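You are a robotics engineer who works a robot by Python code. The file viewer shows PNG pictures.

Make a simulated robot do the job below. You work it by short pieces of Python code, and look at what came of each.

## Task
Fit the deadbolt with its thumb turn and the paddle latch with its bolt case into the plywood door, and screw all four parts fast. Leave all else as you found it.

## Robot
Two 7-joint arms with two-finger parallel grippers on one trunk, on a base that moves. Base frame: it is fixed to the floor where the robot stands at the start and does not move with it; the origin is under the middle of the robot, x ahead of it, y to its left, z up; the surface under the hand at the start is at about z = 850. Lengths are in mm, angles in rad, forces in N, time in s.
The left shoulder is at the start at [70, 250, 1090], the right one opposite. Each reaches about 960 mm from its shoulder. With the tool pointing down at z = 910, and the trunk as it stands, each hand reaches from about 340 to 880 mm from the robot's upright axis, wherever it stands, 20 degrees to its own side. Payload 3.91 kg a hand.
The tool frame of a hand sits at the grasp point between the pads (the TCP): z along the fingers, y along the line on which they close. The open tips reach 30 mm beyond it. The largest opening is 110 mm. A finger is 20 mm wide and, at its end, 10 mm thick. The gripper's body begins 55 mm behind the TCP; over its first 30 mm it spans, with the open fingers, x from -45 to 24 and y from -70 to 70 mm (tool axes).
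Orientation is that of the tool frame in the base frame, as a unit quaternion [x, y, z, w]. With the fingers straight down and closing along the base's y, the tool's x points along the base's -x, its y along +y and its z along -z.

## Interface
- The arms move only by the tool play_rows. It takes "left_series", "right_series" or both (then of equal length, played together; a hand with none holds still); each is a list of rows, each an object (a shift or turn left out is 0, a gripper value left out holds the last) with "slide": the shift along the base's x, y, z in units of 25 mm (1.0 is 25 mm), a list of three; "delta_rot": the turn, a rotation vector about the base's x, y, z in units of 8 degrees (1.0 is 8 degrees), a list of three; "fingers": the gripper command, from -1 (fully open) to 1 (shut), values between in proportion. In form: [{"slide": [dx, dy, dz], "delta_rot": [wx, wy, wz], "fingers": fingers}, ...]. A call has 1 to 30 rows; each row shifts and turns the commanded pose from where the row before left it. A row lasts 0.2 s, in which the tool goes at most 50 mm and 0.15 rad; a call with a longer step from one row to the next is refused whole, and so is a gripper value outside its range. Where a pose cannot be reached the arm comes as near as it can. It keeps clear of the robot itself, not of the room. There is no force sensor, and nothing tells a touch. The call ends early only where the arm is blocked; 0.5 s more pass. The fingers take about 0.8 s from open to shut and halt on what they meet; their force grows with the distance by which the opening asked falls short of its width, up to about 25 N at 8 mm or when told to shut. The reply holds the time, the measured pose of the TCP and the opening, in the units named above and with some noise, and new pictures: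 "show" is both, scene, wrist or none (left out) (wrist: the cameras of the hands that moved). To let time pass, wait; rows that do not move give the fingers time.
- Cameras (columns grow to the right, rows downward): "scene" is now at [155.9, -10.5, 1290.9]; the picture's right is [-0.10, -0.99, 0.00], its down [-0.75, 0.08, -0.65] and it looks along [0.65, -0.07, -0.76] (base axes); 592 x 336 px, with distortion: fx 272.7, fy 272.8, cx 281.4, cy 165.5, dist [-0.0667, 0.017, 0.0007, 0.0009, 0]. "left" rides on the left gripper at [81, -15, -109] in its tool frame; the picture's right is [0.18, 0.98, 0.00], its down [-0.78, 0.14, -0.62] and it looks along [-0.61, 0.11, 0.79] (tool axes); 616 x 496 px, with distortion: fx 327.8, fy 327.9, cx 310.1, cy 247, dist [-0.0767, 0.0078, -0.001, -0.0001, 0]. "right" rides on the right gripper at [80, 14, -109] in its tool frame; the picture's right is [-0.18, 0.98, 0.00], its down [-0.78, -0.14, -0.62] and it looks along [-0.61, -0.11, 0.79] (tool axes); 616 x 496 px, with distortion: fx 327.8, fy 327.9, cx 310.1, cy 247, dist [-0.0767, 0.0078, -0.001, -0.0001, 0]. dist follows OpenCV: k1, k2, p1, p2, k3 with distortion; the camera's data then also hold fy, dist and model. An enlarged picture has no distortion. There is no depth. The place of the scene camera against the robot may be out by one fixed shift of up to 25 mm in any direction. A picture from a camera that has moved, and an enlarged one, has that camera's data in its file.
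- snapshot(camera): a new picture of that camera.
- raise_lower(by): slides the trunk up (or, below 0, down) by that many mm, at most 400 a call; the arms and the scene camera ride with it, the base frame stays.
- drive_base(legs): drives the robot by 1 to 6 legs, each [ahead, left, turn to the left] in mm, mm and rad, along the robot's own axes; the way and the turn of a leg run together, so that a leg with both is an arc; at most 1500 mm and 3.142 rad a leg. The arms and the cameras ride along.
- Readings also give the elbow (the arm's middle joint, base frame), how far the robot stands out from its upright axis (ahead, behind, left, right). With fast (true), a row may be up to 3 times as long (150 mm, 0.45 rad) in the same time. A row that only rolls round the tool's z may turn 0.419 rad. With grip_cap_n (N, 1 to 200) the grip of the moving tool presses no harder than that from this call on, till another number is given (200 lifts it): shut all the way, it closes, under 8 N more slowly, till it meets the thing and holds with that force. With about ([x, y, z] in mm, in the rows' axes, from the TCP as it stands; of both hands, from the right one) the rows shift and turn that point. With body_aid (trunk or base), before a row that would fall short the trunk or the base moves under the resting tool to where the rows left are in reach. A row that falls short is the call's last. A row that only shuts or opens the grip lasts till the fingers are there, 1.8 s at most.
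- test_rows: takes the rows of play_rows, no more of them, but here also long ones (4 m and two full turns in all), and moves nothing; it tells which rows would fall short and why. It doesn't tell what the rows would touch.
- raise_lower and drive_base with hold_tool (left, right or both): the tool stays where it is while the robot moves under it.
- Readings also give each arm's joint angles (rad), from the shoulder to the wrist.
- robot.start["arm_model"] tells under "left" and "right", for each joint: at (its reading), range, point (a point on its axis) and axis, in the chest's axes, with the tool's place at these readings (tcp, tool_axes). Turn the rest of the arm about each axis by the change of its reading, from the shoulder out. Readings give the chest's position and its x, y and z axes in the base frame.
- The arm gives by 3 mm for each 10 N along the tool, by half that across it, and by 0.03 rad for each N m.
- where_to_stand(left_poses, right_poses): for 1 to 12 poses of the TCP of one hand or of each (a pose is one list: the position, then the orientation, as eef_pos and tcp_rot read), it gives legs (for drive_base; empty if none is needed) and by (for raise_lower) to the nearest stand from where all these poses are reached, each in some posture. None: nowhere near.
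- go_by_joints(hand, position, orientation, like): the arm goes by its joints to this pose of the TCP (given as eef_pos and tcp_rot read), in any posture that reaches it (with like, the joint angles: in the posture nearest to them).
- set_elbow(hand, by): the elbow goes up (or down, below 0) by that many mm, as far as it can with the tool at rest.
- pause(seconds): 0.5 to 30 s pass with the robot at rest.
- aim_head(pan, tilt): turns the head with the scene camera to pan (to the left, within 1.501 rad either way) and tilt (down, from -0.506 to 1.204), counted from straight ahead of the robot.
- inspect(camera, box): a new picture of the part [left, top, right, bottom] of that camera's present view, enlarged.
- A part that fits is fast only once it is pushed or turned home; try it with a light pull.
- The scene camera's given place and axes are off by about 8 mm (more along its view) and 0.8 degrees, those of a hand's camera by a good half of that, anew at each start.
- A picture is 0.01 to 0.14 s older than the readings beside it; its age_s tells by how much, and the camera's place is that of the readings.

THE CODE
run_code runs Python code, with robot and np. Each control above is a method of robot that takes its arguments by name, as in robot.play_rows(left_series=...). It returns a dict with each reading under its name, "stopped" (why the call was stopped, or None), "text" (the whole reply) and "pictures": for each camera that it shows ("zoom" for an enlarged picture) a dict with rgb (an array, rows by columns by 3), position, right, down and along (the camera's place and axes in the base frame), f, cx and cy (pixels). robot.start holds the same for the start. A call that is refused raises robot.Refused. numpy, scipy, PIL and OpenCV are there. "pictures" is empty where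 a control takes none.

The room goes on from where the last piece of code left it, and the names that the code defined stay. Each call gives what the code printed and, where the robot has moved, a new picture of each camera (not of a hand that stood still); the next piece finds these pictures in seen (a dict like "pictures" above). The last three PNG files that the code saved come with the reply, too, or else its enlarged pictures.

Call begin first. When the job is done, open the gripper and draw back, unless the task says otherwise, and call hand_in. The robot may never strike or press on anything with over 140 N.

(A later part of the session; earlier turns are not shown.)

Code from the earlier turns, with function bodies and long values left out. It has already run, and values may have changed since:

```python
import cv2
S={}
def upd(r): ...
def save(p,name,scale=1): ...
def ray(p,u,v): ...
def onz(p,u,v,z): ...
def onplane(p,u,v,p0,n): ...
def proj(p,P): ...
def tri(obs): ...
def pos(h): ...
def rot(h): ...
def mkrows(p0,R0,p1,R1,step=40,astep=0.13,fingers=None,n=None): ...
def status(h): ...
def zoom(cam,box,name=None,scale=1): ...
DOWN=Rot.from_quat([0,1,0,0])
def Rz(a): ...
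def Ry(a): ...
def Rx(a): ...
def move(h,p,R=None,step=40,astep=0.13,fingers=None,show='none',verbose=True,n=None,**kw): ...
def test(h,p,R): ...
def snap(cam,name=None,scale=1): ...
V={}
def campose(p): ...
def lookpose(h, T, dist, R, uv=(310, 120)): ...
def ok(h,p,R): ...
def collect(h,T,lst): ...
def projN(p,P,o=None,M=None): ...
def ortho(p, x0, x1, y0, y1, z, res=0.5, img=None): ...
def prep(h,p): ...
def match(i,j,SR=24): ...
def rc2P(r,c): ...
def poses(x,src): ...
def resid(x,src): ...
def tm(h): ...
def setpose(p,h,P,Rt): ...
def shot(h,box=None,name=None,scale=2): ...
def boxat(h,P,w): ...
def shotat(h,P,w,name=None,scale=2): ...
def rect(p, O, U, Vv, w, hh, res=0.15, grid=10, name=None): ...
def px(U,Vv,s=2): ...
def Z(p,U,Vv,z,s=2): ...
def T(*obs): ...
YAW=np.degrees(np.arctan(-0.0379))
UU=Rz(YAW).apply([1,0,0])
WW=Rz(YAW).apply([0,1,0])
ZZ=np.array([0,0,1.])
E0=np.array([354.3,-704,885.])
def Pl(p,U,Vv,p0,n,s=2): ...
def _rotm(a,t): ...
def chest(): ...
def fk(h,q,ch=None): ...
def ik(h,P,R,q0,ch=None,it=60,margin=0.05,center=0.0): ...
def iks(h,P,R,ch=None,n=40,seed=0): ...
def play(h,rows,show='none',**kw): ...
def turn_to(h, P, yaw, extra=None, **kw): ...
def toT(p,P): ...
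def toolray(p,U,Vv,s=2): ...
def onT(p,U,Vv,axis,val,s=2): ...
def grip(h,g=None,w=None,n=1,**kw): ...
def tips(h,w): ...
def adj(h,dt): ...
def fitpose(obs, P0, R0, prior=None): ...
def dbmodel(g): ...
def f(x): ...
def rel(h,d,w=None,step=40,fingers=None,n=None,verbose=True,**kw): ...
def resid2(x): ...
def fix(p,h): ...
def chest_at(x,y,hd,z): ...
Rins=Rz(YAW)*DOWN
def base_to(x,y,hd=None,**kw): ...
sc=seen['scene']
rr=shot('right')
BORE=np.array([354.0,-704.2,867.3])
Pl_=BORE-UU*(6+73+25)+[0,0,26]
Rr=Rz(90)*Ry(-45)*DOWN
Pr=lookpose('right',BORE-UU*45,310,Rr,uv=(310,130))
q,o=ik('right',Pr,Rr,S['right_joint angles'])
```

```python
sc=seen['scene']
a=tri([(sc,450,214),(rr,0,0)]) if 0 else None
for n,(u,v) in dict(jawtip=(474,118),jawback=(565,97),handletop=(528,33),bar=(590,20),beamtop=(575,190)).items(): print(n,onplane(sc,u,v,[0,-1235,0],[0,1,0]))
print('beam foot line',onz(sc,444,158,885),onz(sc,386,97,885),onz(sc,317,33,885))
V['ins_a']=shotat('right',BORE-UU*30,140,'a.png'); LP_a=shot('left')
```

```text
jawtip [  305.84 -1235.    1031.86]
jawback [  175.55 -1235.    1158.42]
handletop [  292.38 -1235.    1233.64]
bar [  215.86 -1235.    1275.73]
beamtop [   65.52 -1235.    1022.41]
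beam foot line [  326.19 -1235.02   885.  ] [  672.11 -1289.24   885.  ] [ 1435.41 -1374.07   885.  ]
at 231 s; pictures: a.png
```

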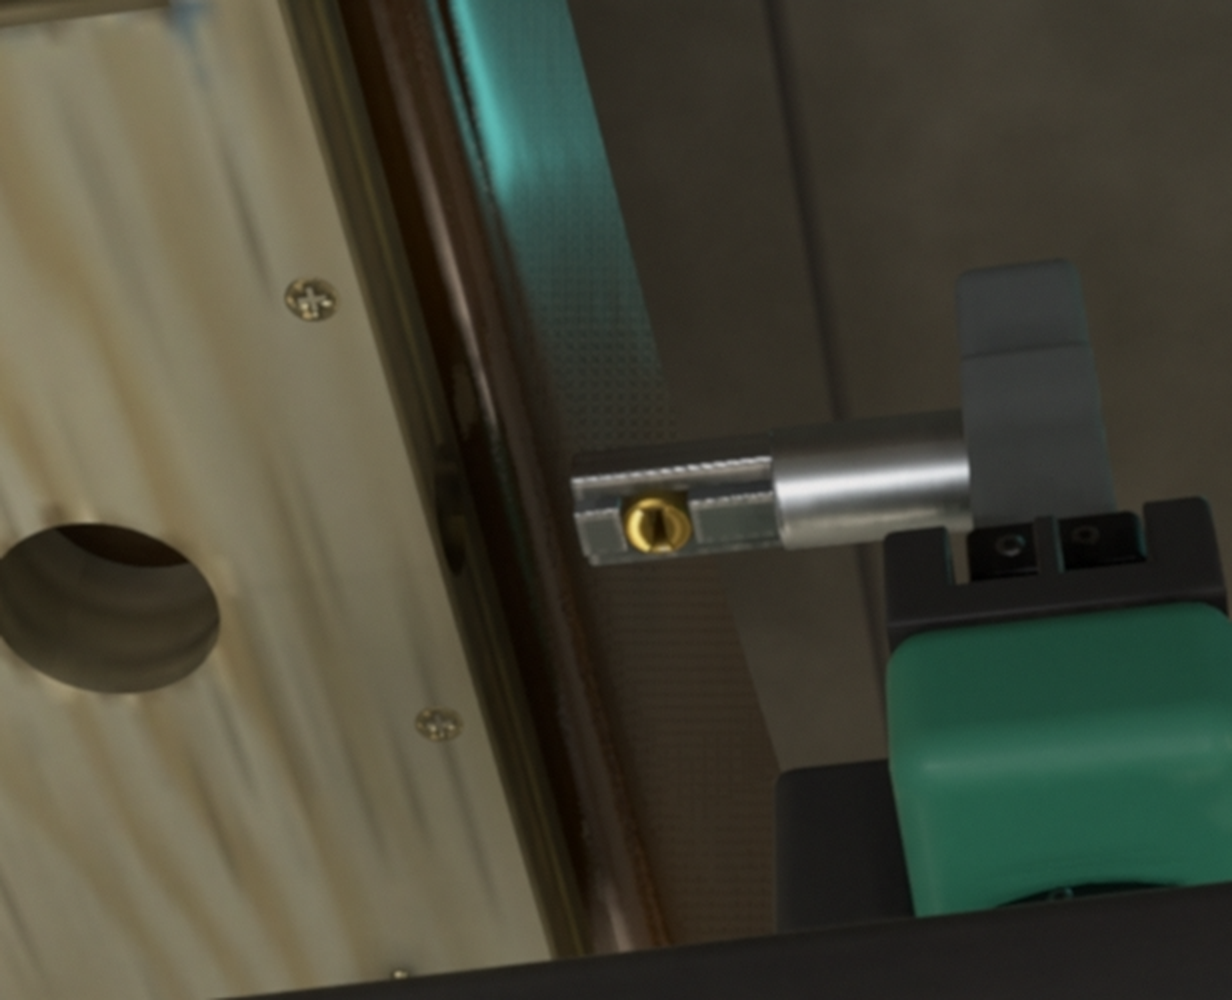

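```python
move('right',[290,-870,1060],Rz(90)*Ry(-20)*DOWN); print(S['right_elbow'])
if S['right_elbow'][2]>1190:
    move('right',Pr,Rr); print(S['right_elbow']); upd(robot.pause(seconds=0.5))
V['ins_b']=shotat('right',BORE-UU*30,170,'a.png'); LP_b=shot('left')
```

```text
right at [ 288.7 -869.9 1060.8] err [-1.3  0.1  0.8] rot err [ 0.03 -0.33  0.02] w 109.9
[-21.1, -1138.3, 1279.5]
right at [ 305.2 -845.   986.5] err [-0.36  0.03 -0.01] rot err [ 0.12 -0.53  0.22] w 109.9
[-21.3, -1152.5, 1181.2]
at 234 s; pictures: scene, right, a.png
```

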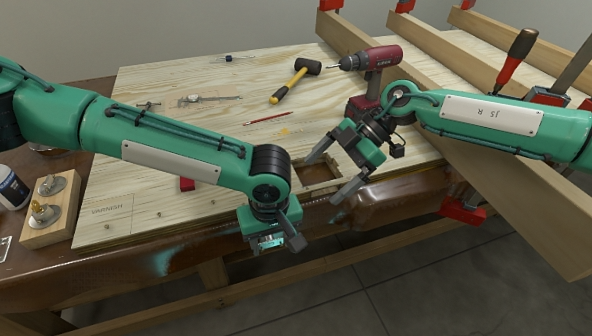

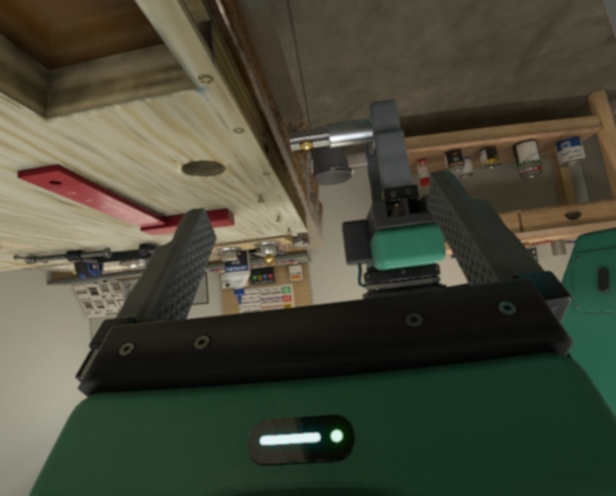

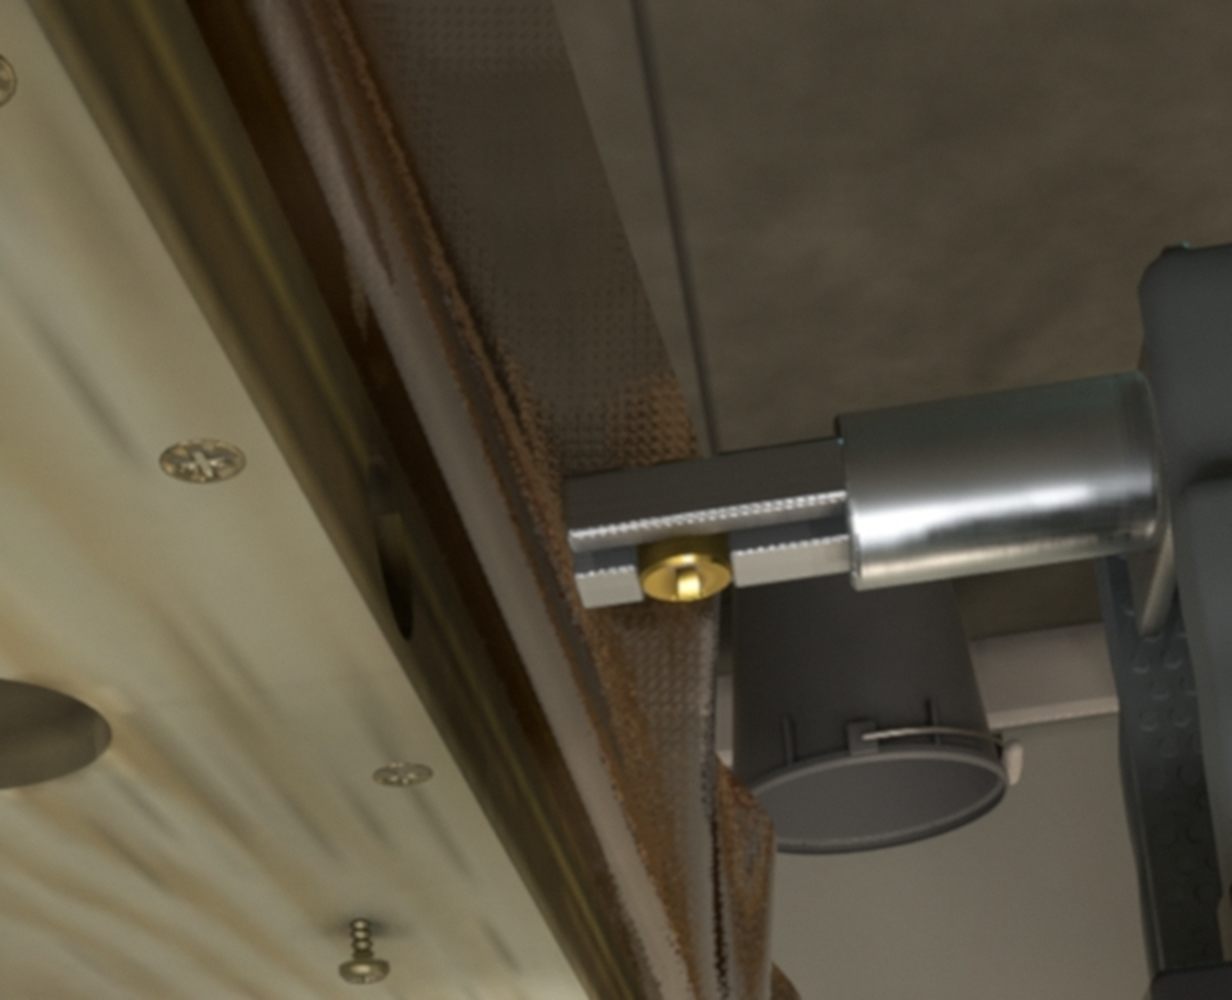

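```python
a,b=V['ins_a'],V['ins_b']
def Dc(P): P=np.array(P)-E0; return np.array([P@UU,P@WW,P[2]+885])
for n,(ua,va,ub,vb) in dict(hub=(657,526,686,578),ribnear=(579,513,578,576),ribfar=(585,553,583,609),wingnear=(573,480,572,543),wingroot=(772,457,846,497),s2=(311,300,202,461),s1=(438,724,403,774),bore=(452,507,391,547)).items():
    X,e=T((a,ua,va),(b,ub,vb)); print(n,Dc(X),e)
p=V['bore_a']; print('map s1,s2',Dc(Z(p,916,261,884.5)),Dc(Z(p,10,396,884.5)))
p=V['bore_f']; print('map bore',Dc((Pl(p,477,430,E0,UU)+Pl(p,747,420,E0,UU)+Pl(p,612,288,E0,UU)+Pl(p,612,566,E0,UU))/4),Dc(Pl(p,625,624,E0,UU)))
print('barrel centres',[Dc(Pl(b,u,v,E0,WW)) for u,v in ((848,501),(1130,464))],'bore',Dc(Pl(b,391,547,E0,WW)))
print('from a',[Dc(Z(a,u,v,867)) for u,v in ((778,490),(880,479))])
print(Dc(LP_b['tcp']),(LP_b['Rt']*Rins.inv()).as_rotvec(degrees=True))
im=rect(b,E0+[0,0,-17.5]-UU*45,-UU,ZZ,130,50,res=0.11,grid=5,name='a.png')
```

```text
hub [-37.56  -1.09 876.78] [0.03, 0.03]
ribnear [-24.57  -5.75 876.58] [0.12, 0.12]
ribfar [-23.96   2.94 877.03] [0.16, 0.16]
wingnear [-24.78 -12.07 875.24] [0.0, 0.0]
wingroot [-58.82 -10.9  873.88] [0.29, 0.29]
s2 [  7.1  -62.08 885.  ] [0.32, 0.32]
s1 [  7.52  32.7  884.19] [0.42, 0.42]
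bore [ -1.04  -3.56 868.13] [0.06, 0.06]
map s1,s2 [  7.53  33.72 884.5 ] [  7.65 -59.34 884.5 ]
map bore [  0.    -0.43 866.45] [  0.    -1.67 883.64]
barrel centres [array([-59.04,  -0.  , 869.24]), array([-94.52,  -0.  , 869.83])] bore [ -0.33  -0.   866.39]
from a [array([-58.25,   1.93, 867.  ]), array([-76.29,   2.09, 867.  ])]
[-104.46    0.4   894.22] [-0.35 -0.14  0.22]
at 234 s; pictures: a.png
```

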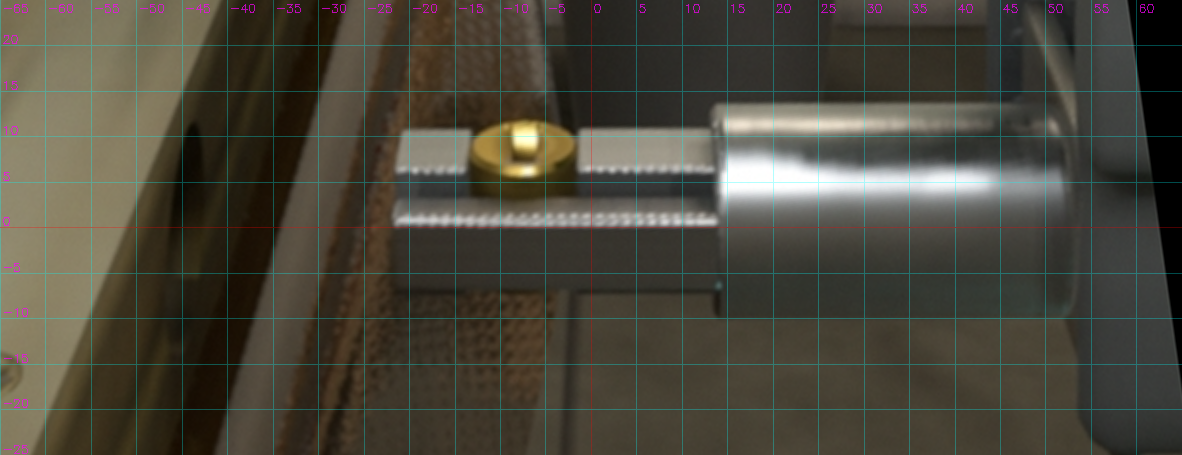

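```python
rel('left',-WW*1.3+[0,0,-2.5]+UU*21,step=6); upd(robot.pause(seconds=0.5))
b=shotat('right',BORE-UU*15,130); V['ins_c']=b; print(Dc(shot('left')['tcp']))
rect(b,E0+[0,0,-17.5]-UU*20,-UU,ZZ,90,50,res=0.08,grid=5,name='a.png');
```

```text
left at [ 270.8 -701.3  891.8] w 56.6
[-84.04  -0.83 892.15]
at 235 s; pictures: scene, left, a.png
```

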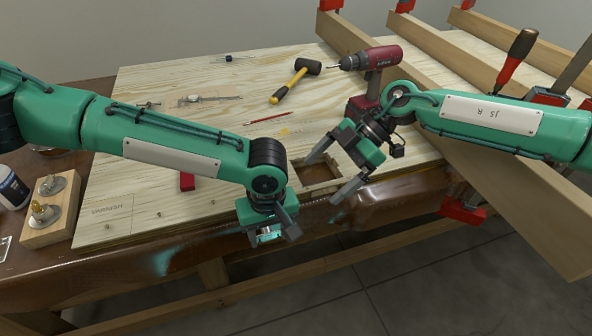

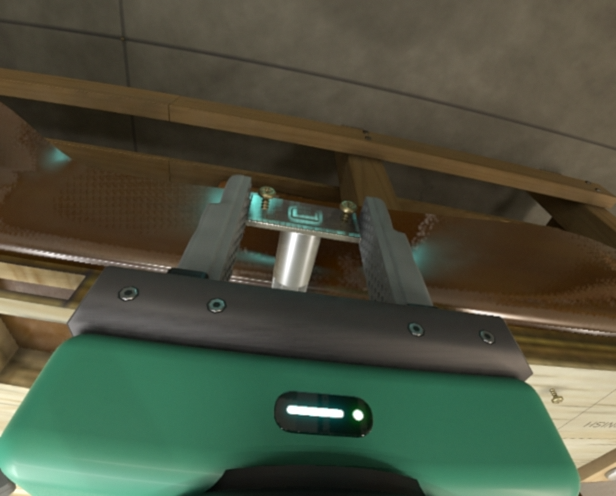

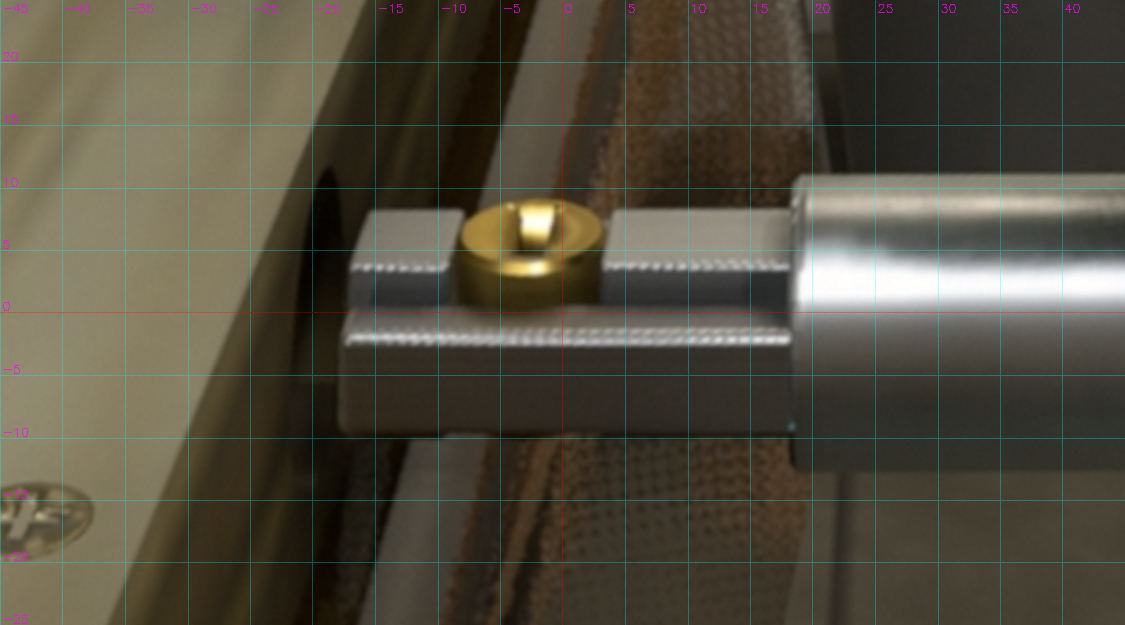

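```python
def side(name='a.png'):
    upd(robot.pause(seconds=0.5)); b=shotat('right',BORE-UU*15,130); l=shotat('left',pos('left')+rot('left').apply([-20,0,25]),260)
    print('tcp',Dc(l['tcp']),(l['Rt']*Rins.inv()).as_rotvec(degrees=True),S['left_width'])
    i1=rect(b,E0+[0,0,-17.5]-UU*20,-UU,ZZ,90,50,res=0.1,grid=5)
    d=np.dstack([cv2.cvtColor(l['rgb'],cv2.COLOR_RGB2GRAY),cv2.cvtColor(V['db_i']['rgb'],cv2.COLOR_RGB2GRAY),cv2.cvtColor(V['db_i']['rgb'],cv2.COLOR_RGB2GRAY)])
    save(np.hstack([i1,d]),name); return b,l
rel('left',UU*7,step=1.5); b,l=side()
```

```text
left at [ 277.6 -701.5  890.6] w 56.6
tcp [-77.53   0.39 890.99] [-0.37 -0.21  0.36] 56.6
at 237 s; pictures: scene, left, a.png
```

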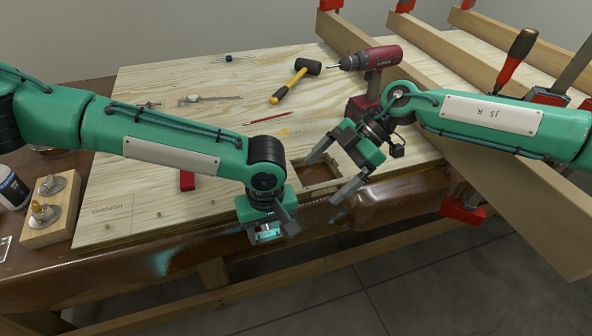

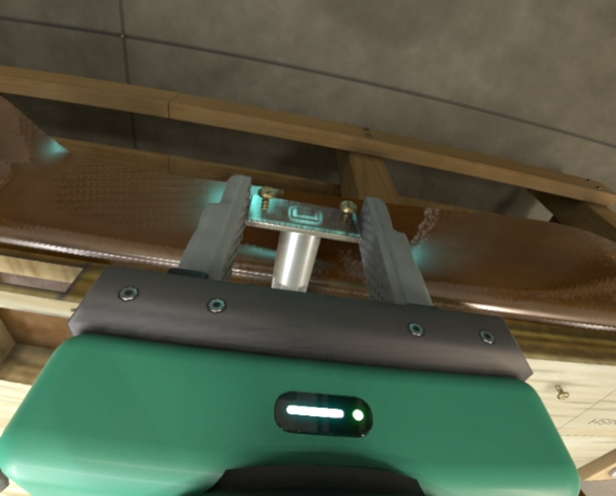

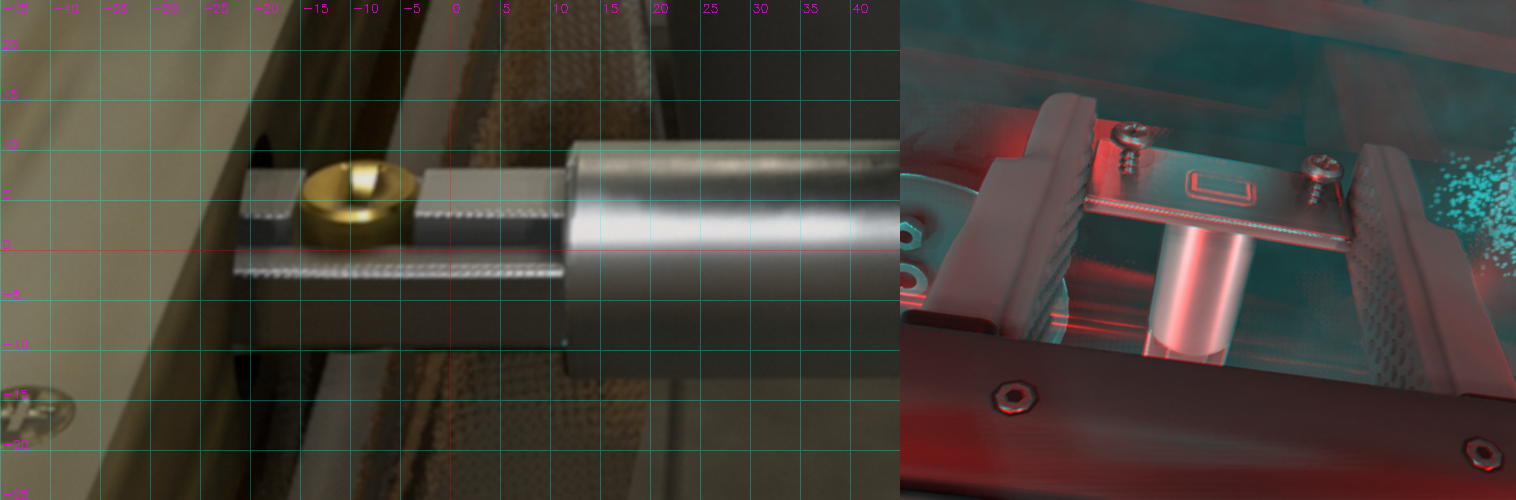

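```python
rel('left',UU*28,step=4); rel('left',UU*8,step=1.5); b,l=side()
```

```text
left at [ 305.4 -703.7  890.2] w 56.6
left at [ 312.1 -702.4  892.4] w 56.6
tcp [-41.78   0.1  891.52] [-0.36 -0.16  0.26] 56.6
at 241 s; pictures: scene, left, a.png
```

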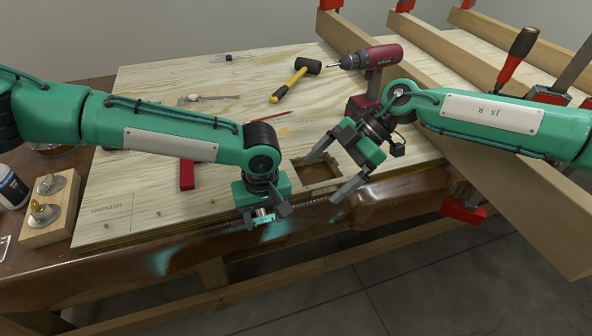

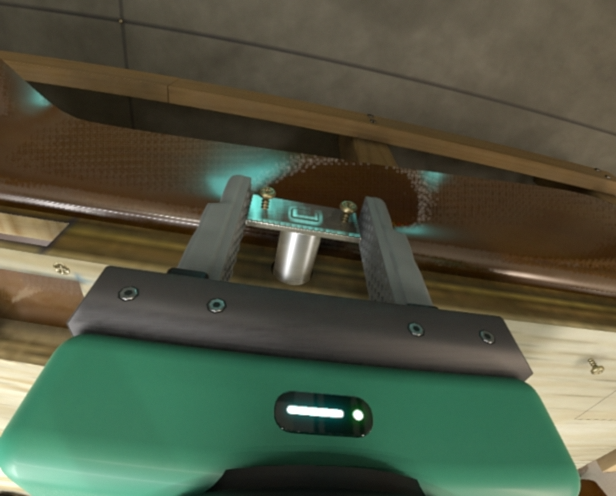

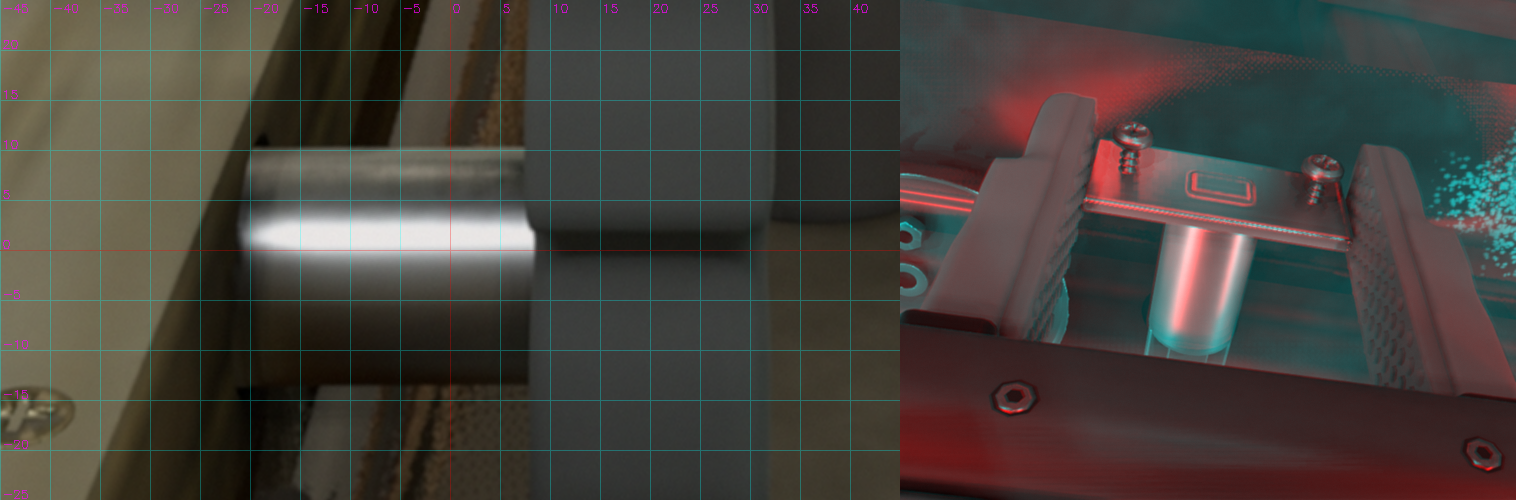

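```python
rel('left',UU*4-WW*0.7+[0,0,0.4],step=2); rel('left',UU*24.5,step=3); b,l=side(); save(l,'b.png',2)
```

```text
left at [ 316.5 -703.5  891.4] w 56.6
left at [ 343.  -705.4  893. ] w 56.6
tcp [-12.3   -1.44 892.09] [-0.39 -0.21  0.31] 56.6
at 245 s; pictures: scene, left, a.png, b.png
```

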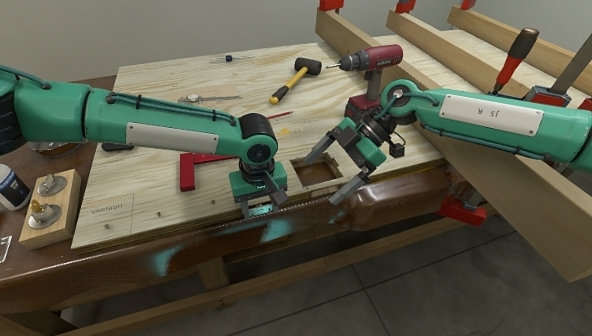

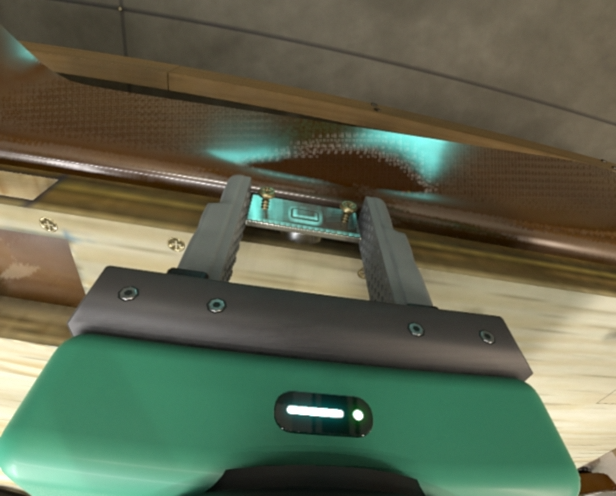

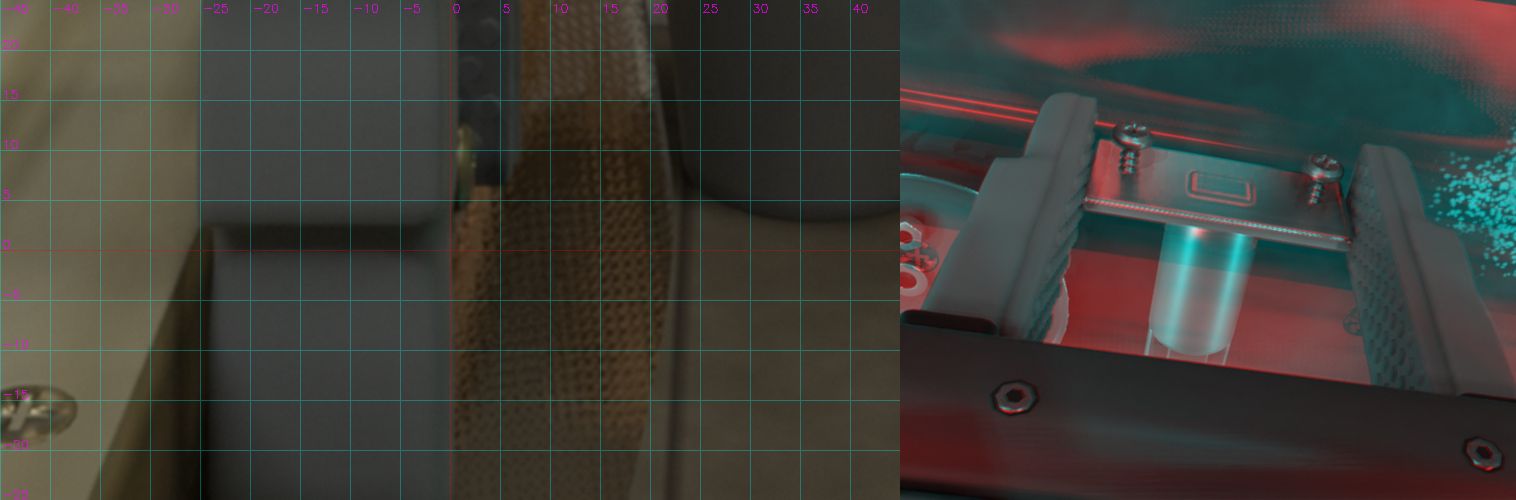

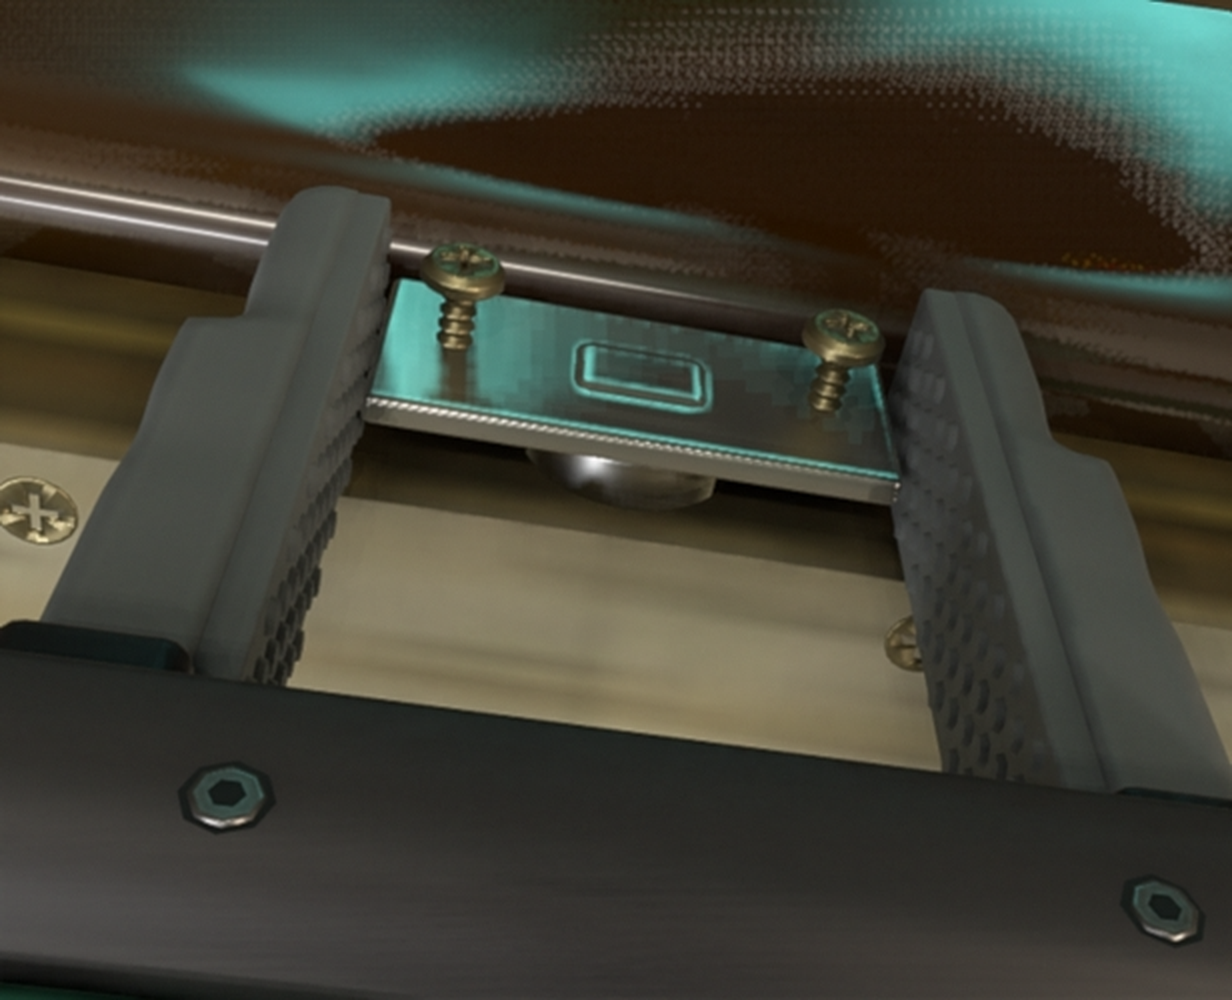

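```python
def Dp(u,w,z): return E0+UU*u+WW*w+[0,0,z-885]
grip('left',w=72,n=3); rel('left',-UU*30+[0,0,3],step=10); grip('left',1,n=4)
Rp=Rz(YAW)*Ry(-10)*DOWN
tipT=np.array([-10.3,0,32])
def tcp_for(P,R,pt): return np.array(P)-R.apply(pt)
move('left',tcp_for(Dp(-16,-1,866),Rp,tipT),Rp,step=10); upd(robot.pause(seconds=0.5))
l=shotat('left',Dp(-5,0,867),260,'b.png'); tip=l['tcp']+l['Rt'].apply(tipT); print(Dc(tip))
b=shotat('right',BORE-UU*15,130); rect(b,E0+[0,0,-17.5]-UU*20,-UU,ZZ,90,50,res=0.1,grid=5,name='a.png');
```

```text
left width 72.1
left at [ 311.5 -703.8  895.1] w 72.1
left width 0.0
left at [ 322.1 -705.1  896.5] err [-0.48 -1.3   0.77] rot err [-0.17 -0.21  0.09] w 0.0
[-17.09  -1.55 866.52]
at 250 s; pictures: scene, left, b.png, a.png
```

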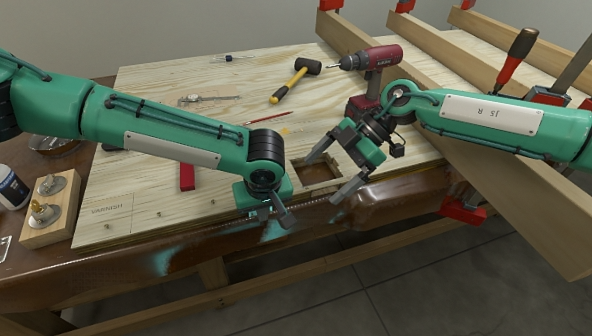

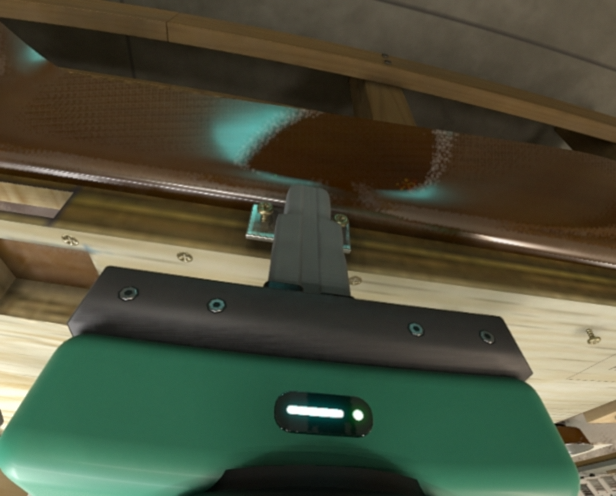

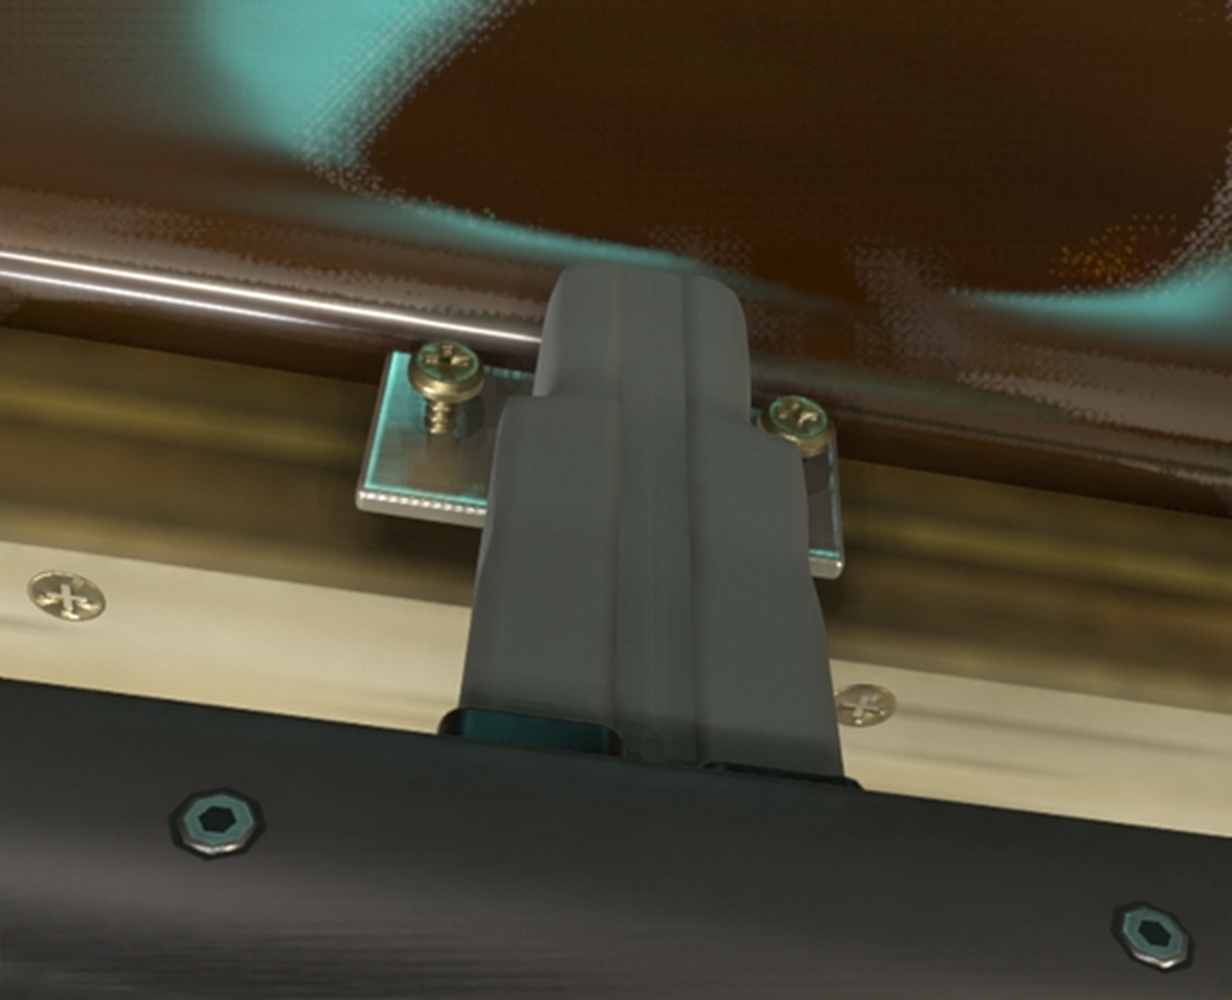

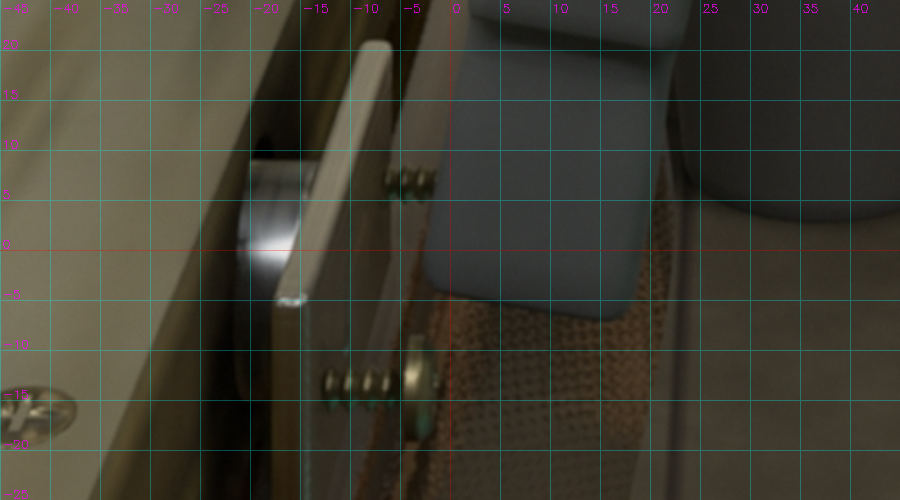

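```python
rel('left',UU*13+WW*0.8,step=2); upd(robot.pause(seconds=0.5)); b=shotat('right',BORE-UU*15,130); i1=rect(b,E0+[0,0,-17.5]-UU*10,-UU,ZZ,60,50,res=0.1,grid=5)
rel('left',UU*3,step=1); upd(robot.pause(seconds=0.5)); b=shotat('right',BORE-UU*15,130); i2=rect(b,E0+[0,0,-17.5]-UU*10,-UU,ZZ,60,50,res=0.1,grid=5)
l=shot('left'); print(Dc(l['tcp']+l['Rt'].apply(tipT)))
save(np.hstack([i1,i2]),'a.png')
```

```text
left at [ 334.5 -704.5  896.4] w 0.0
left at [ 334.7 -704.8  896.8] w 0.0
[ -3.25  -1.12 866.51]
at 253 s; pictures: scene, left, a.png
```

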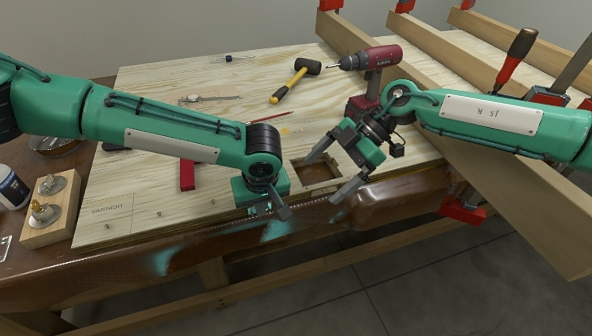

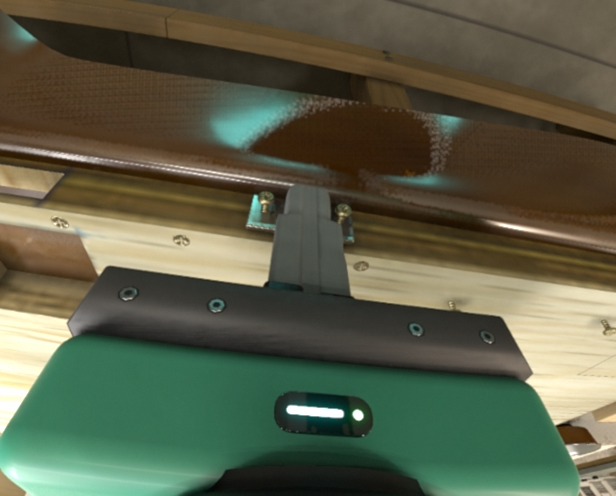

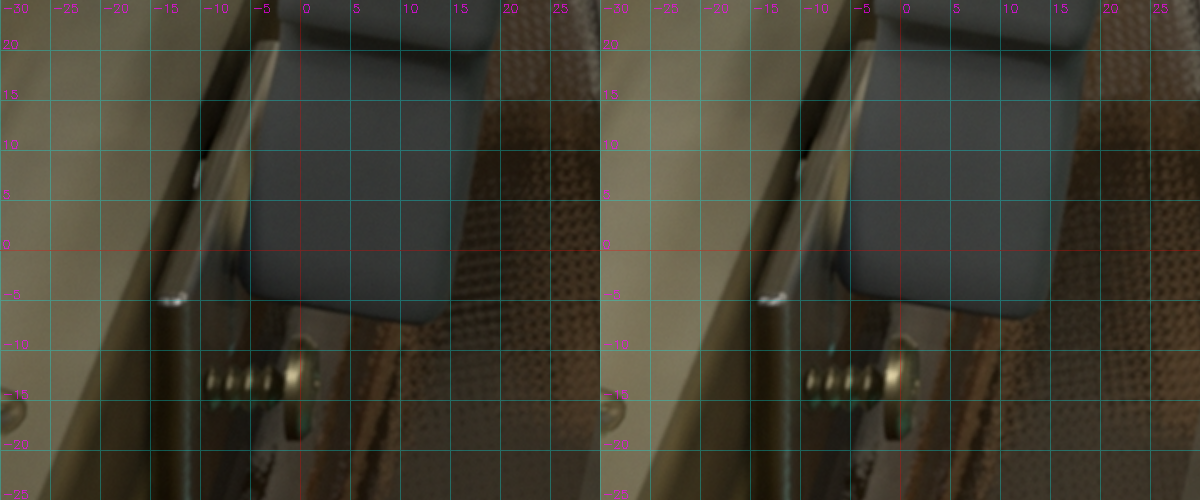

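```python
rel('left',-UU*25,step=8); grip('left',-1,n=1); rel('left',[0,0,80]); 
move('right',[250,-930,1100],Rz(90)*DOWN)
R=Rz(YAW)*Ry(12)*DOWN
move('left',Dp(0,14,1075)-R.apply(tm('left')[0]*[1,0,1]),R); upd(robot.pause(seconds=0.5))
l=shotat('left',Dp(0,0,880),160); V['db_in']=l; print(Dc(l['position']))
rect(l,Dp(0,0,879),-WW,UU,80,40,res=0.07,grid=5,name='a.png')
R=Rz(YAW)*Ry(12)*DOWN
rel('left',UU*55); upd(robot.pause(seconds=0.5))
l=shotat('left',Dp(58,0,875),140); V['hub_in']=l; print(Dc(l['position']))
i1=rect(l,Dp(58,0,885),-WW,UU,50,50,res=0.08,grid=5); i2=rect(l,Dp(58,0,873),-WW,UU,50,50,res=0.08,grid=5); save(np.hstack([i1,i2]),'b.png')
```

```text
left at [ 313.5 -704.1  895.8] w 0.0
left width 110.0
left at [ 313.2 -703.2  974.5] w 110.0
right at [ 249.6 -929.9 1099.3] err [-0.4  0.1 -0.7] rot err [ 0.32  0.16 -0.32] w 109.9
left at [ 414.2 -690.9  946.1] err [ 0.24  1.35 -0.02] rot err [-0.37 -0.05 -0.21] w 110.0
[  -0.38    1.57 1075.33]
left at [ 468.8 -693.5  946.3] w 110.0
[  55.61    1.11 1075.35]
at 262 s; pictures: scene, right, left, a.png, b.png
```

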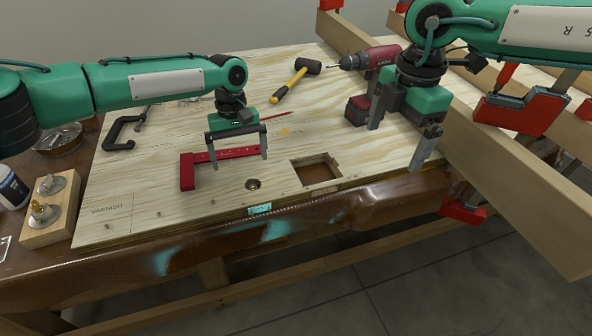

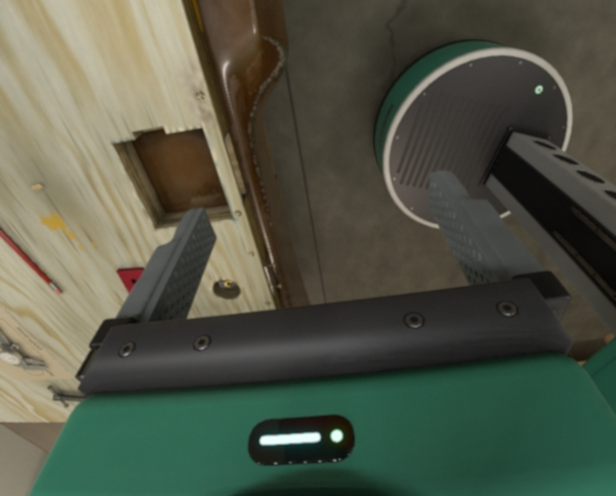

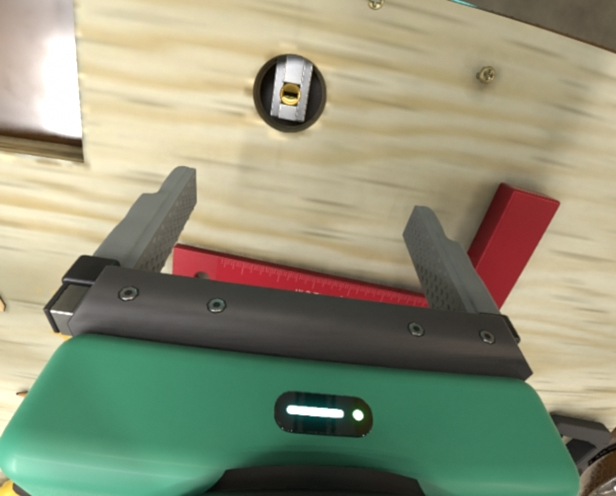

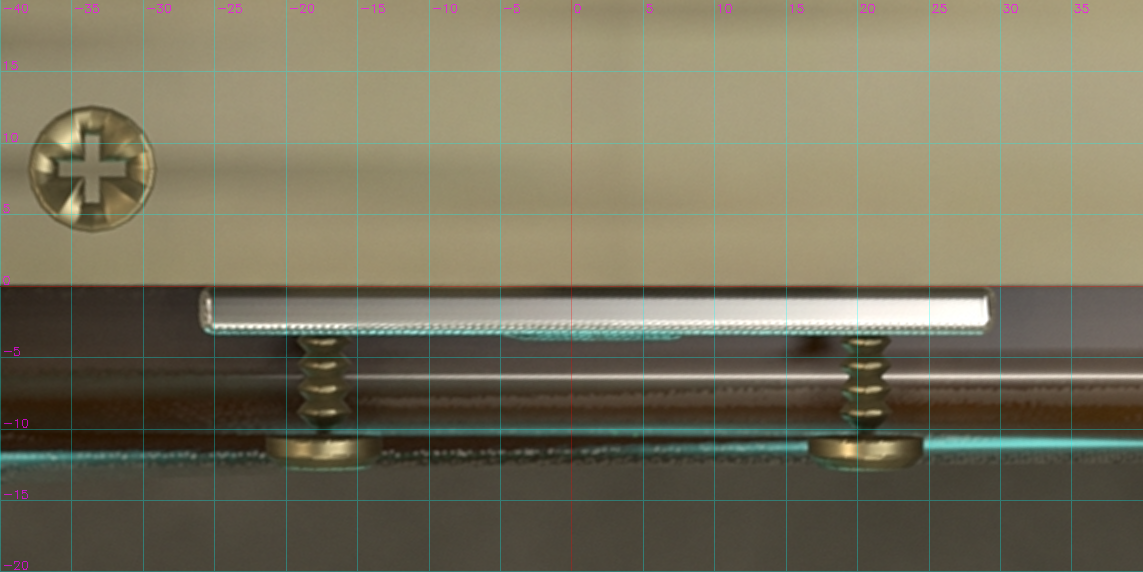

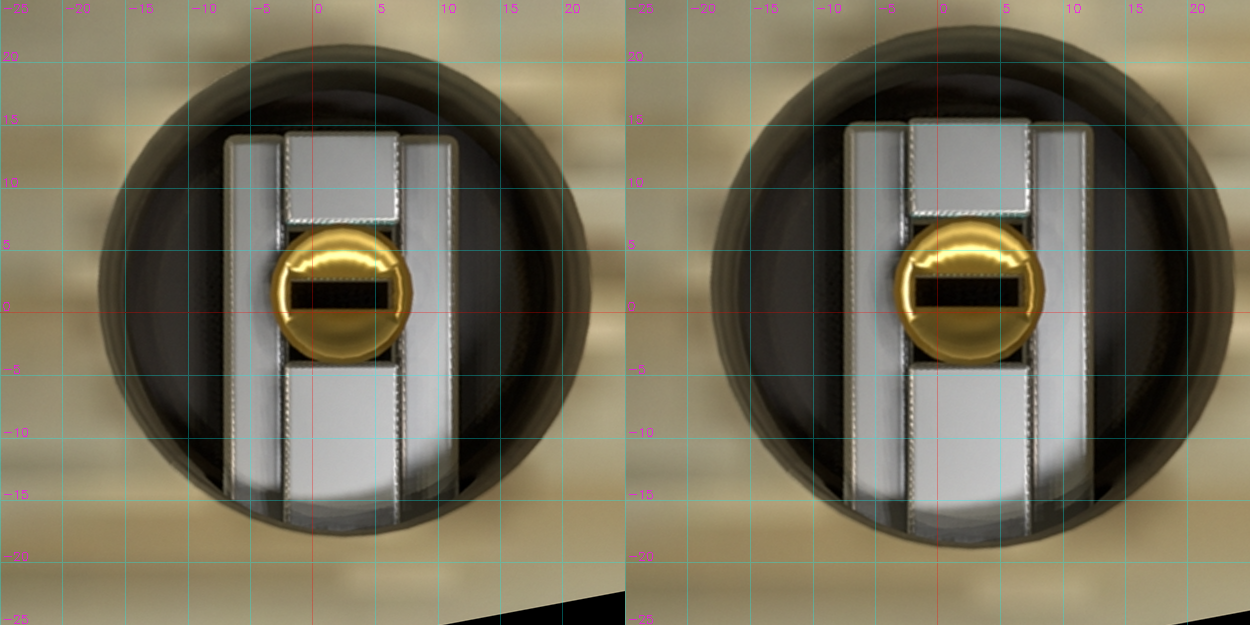

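```python
move('left',[260,-480,1130],Rz(-20)*DOWN)
move('right',[200,-900,1150],Rz(-150)*DOWN); move('right',[200,-900,1150],Rz(-20)*DOWN)
base_to(-250,-300,0.0); base_to(-100,-40)
status('left');status('right')
upd(robot.aim_head(pan=-0.2,tilt=0.8))
R=DOWN
move('right',[540,-270,1075],R); upd(robot.pause(seconds=0.5))
V['tt_a']=shotat('right',[573,-240,895],110,'a.png')
```

```text
left at [ 260.7 -479.9 1129.6] err [ 0.7  0.1 -0.4] rot err [ 0.09 -0.13  0.3 ] w 110.0
right at [ 199.8 -901.  1148.1] err [-0.2 -1.  -1.9] rot err [ 0.39 -0.13  0.02] w 109.9
right at [ 200.5 -900.6 1150.3] err [ 0.5 -0.6  0.3] rot err [ 0.13  0.09 -0.04] w 109.9
base [-249.8, -305.3, 0.0] chest [-246.8, -302.9, 1177.8]
base [-101.3, -38.3, -0.001] chest [-94.7, -35.1, 1177.8]
left pos [ 305.4  190.9 1128.9] x [-1.   -0.01  0.  ] z [-0. -0. -1.] w 110.0 q [2.122, 0.983, -1.73, 2.271, 1.993, -1.611, 1.285]
right pos [ 394.4 -223.6 1150.4] x [-1.  0.  0.] z [-0.  0. -1.] w 109.9 q [1.845, 0.805, -1.449, 1.984, -1.264, 1.778, -1.92]
right at [ 541.  -272.1 1073.7] err [ 1.  -2.1 -1.3] rot err [0.11 0.23 0.  ] w 109.9
at 281 s; pictures: scene, right, left, a.png
```

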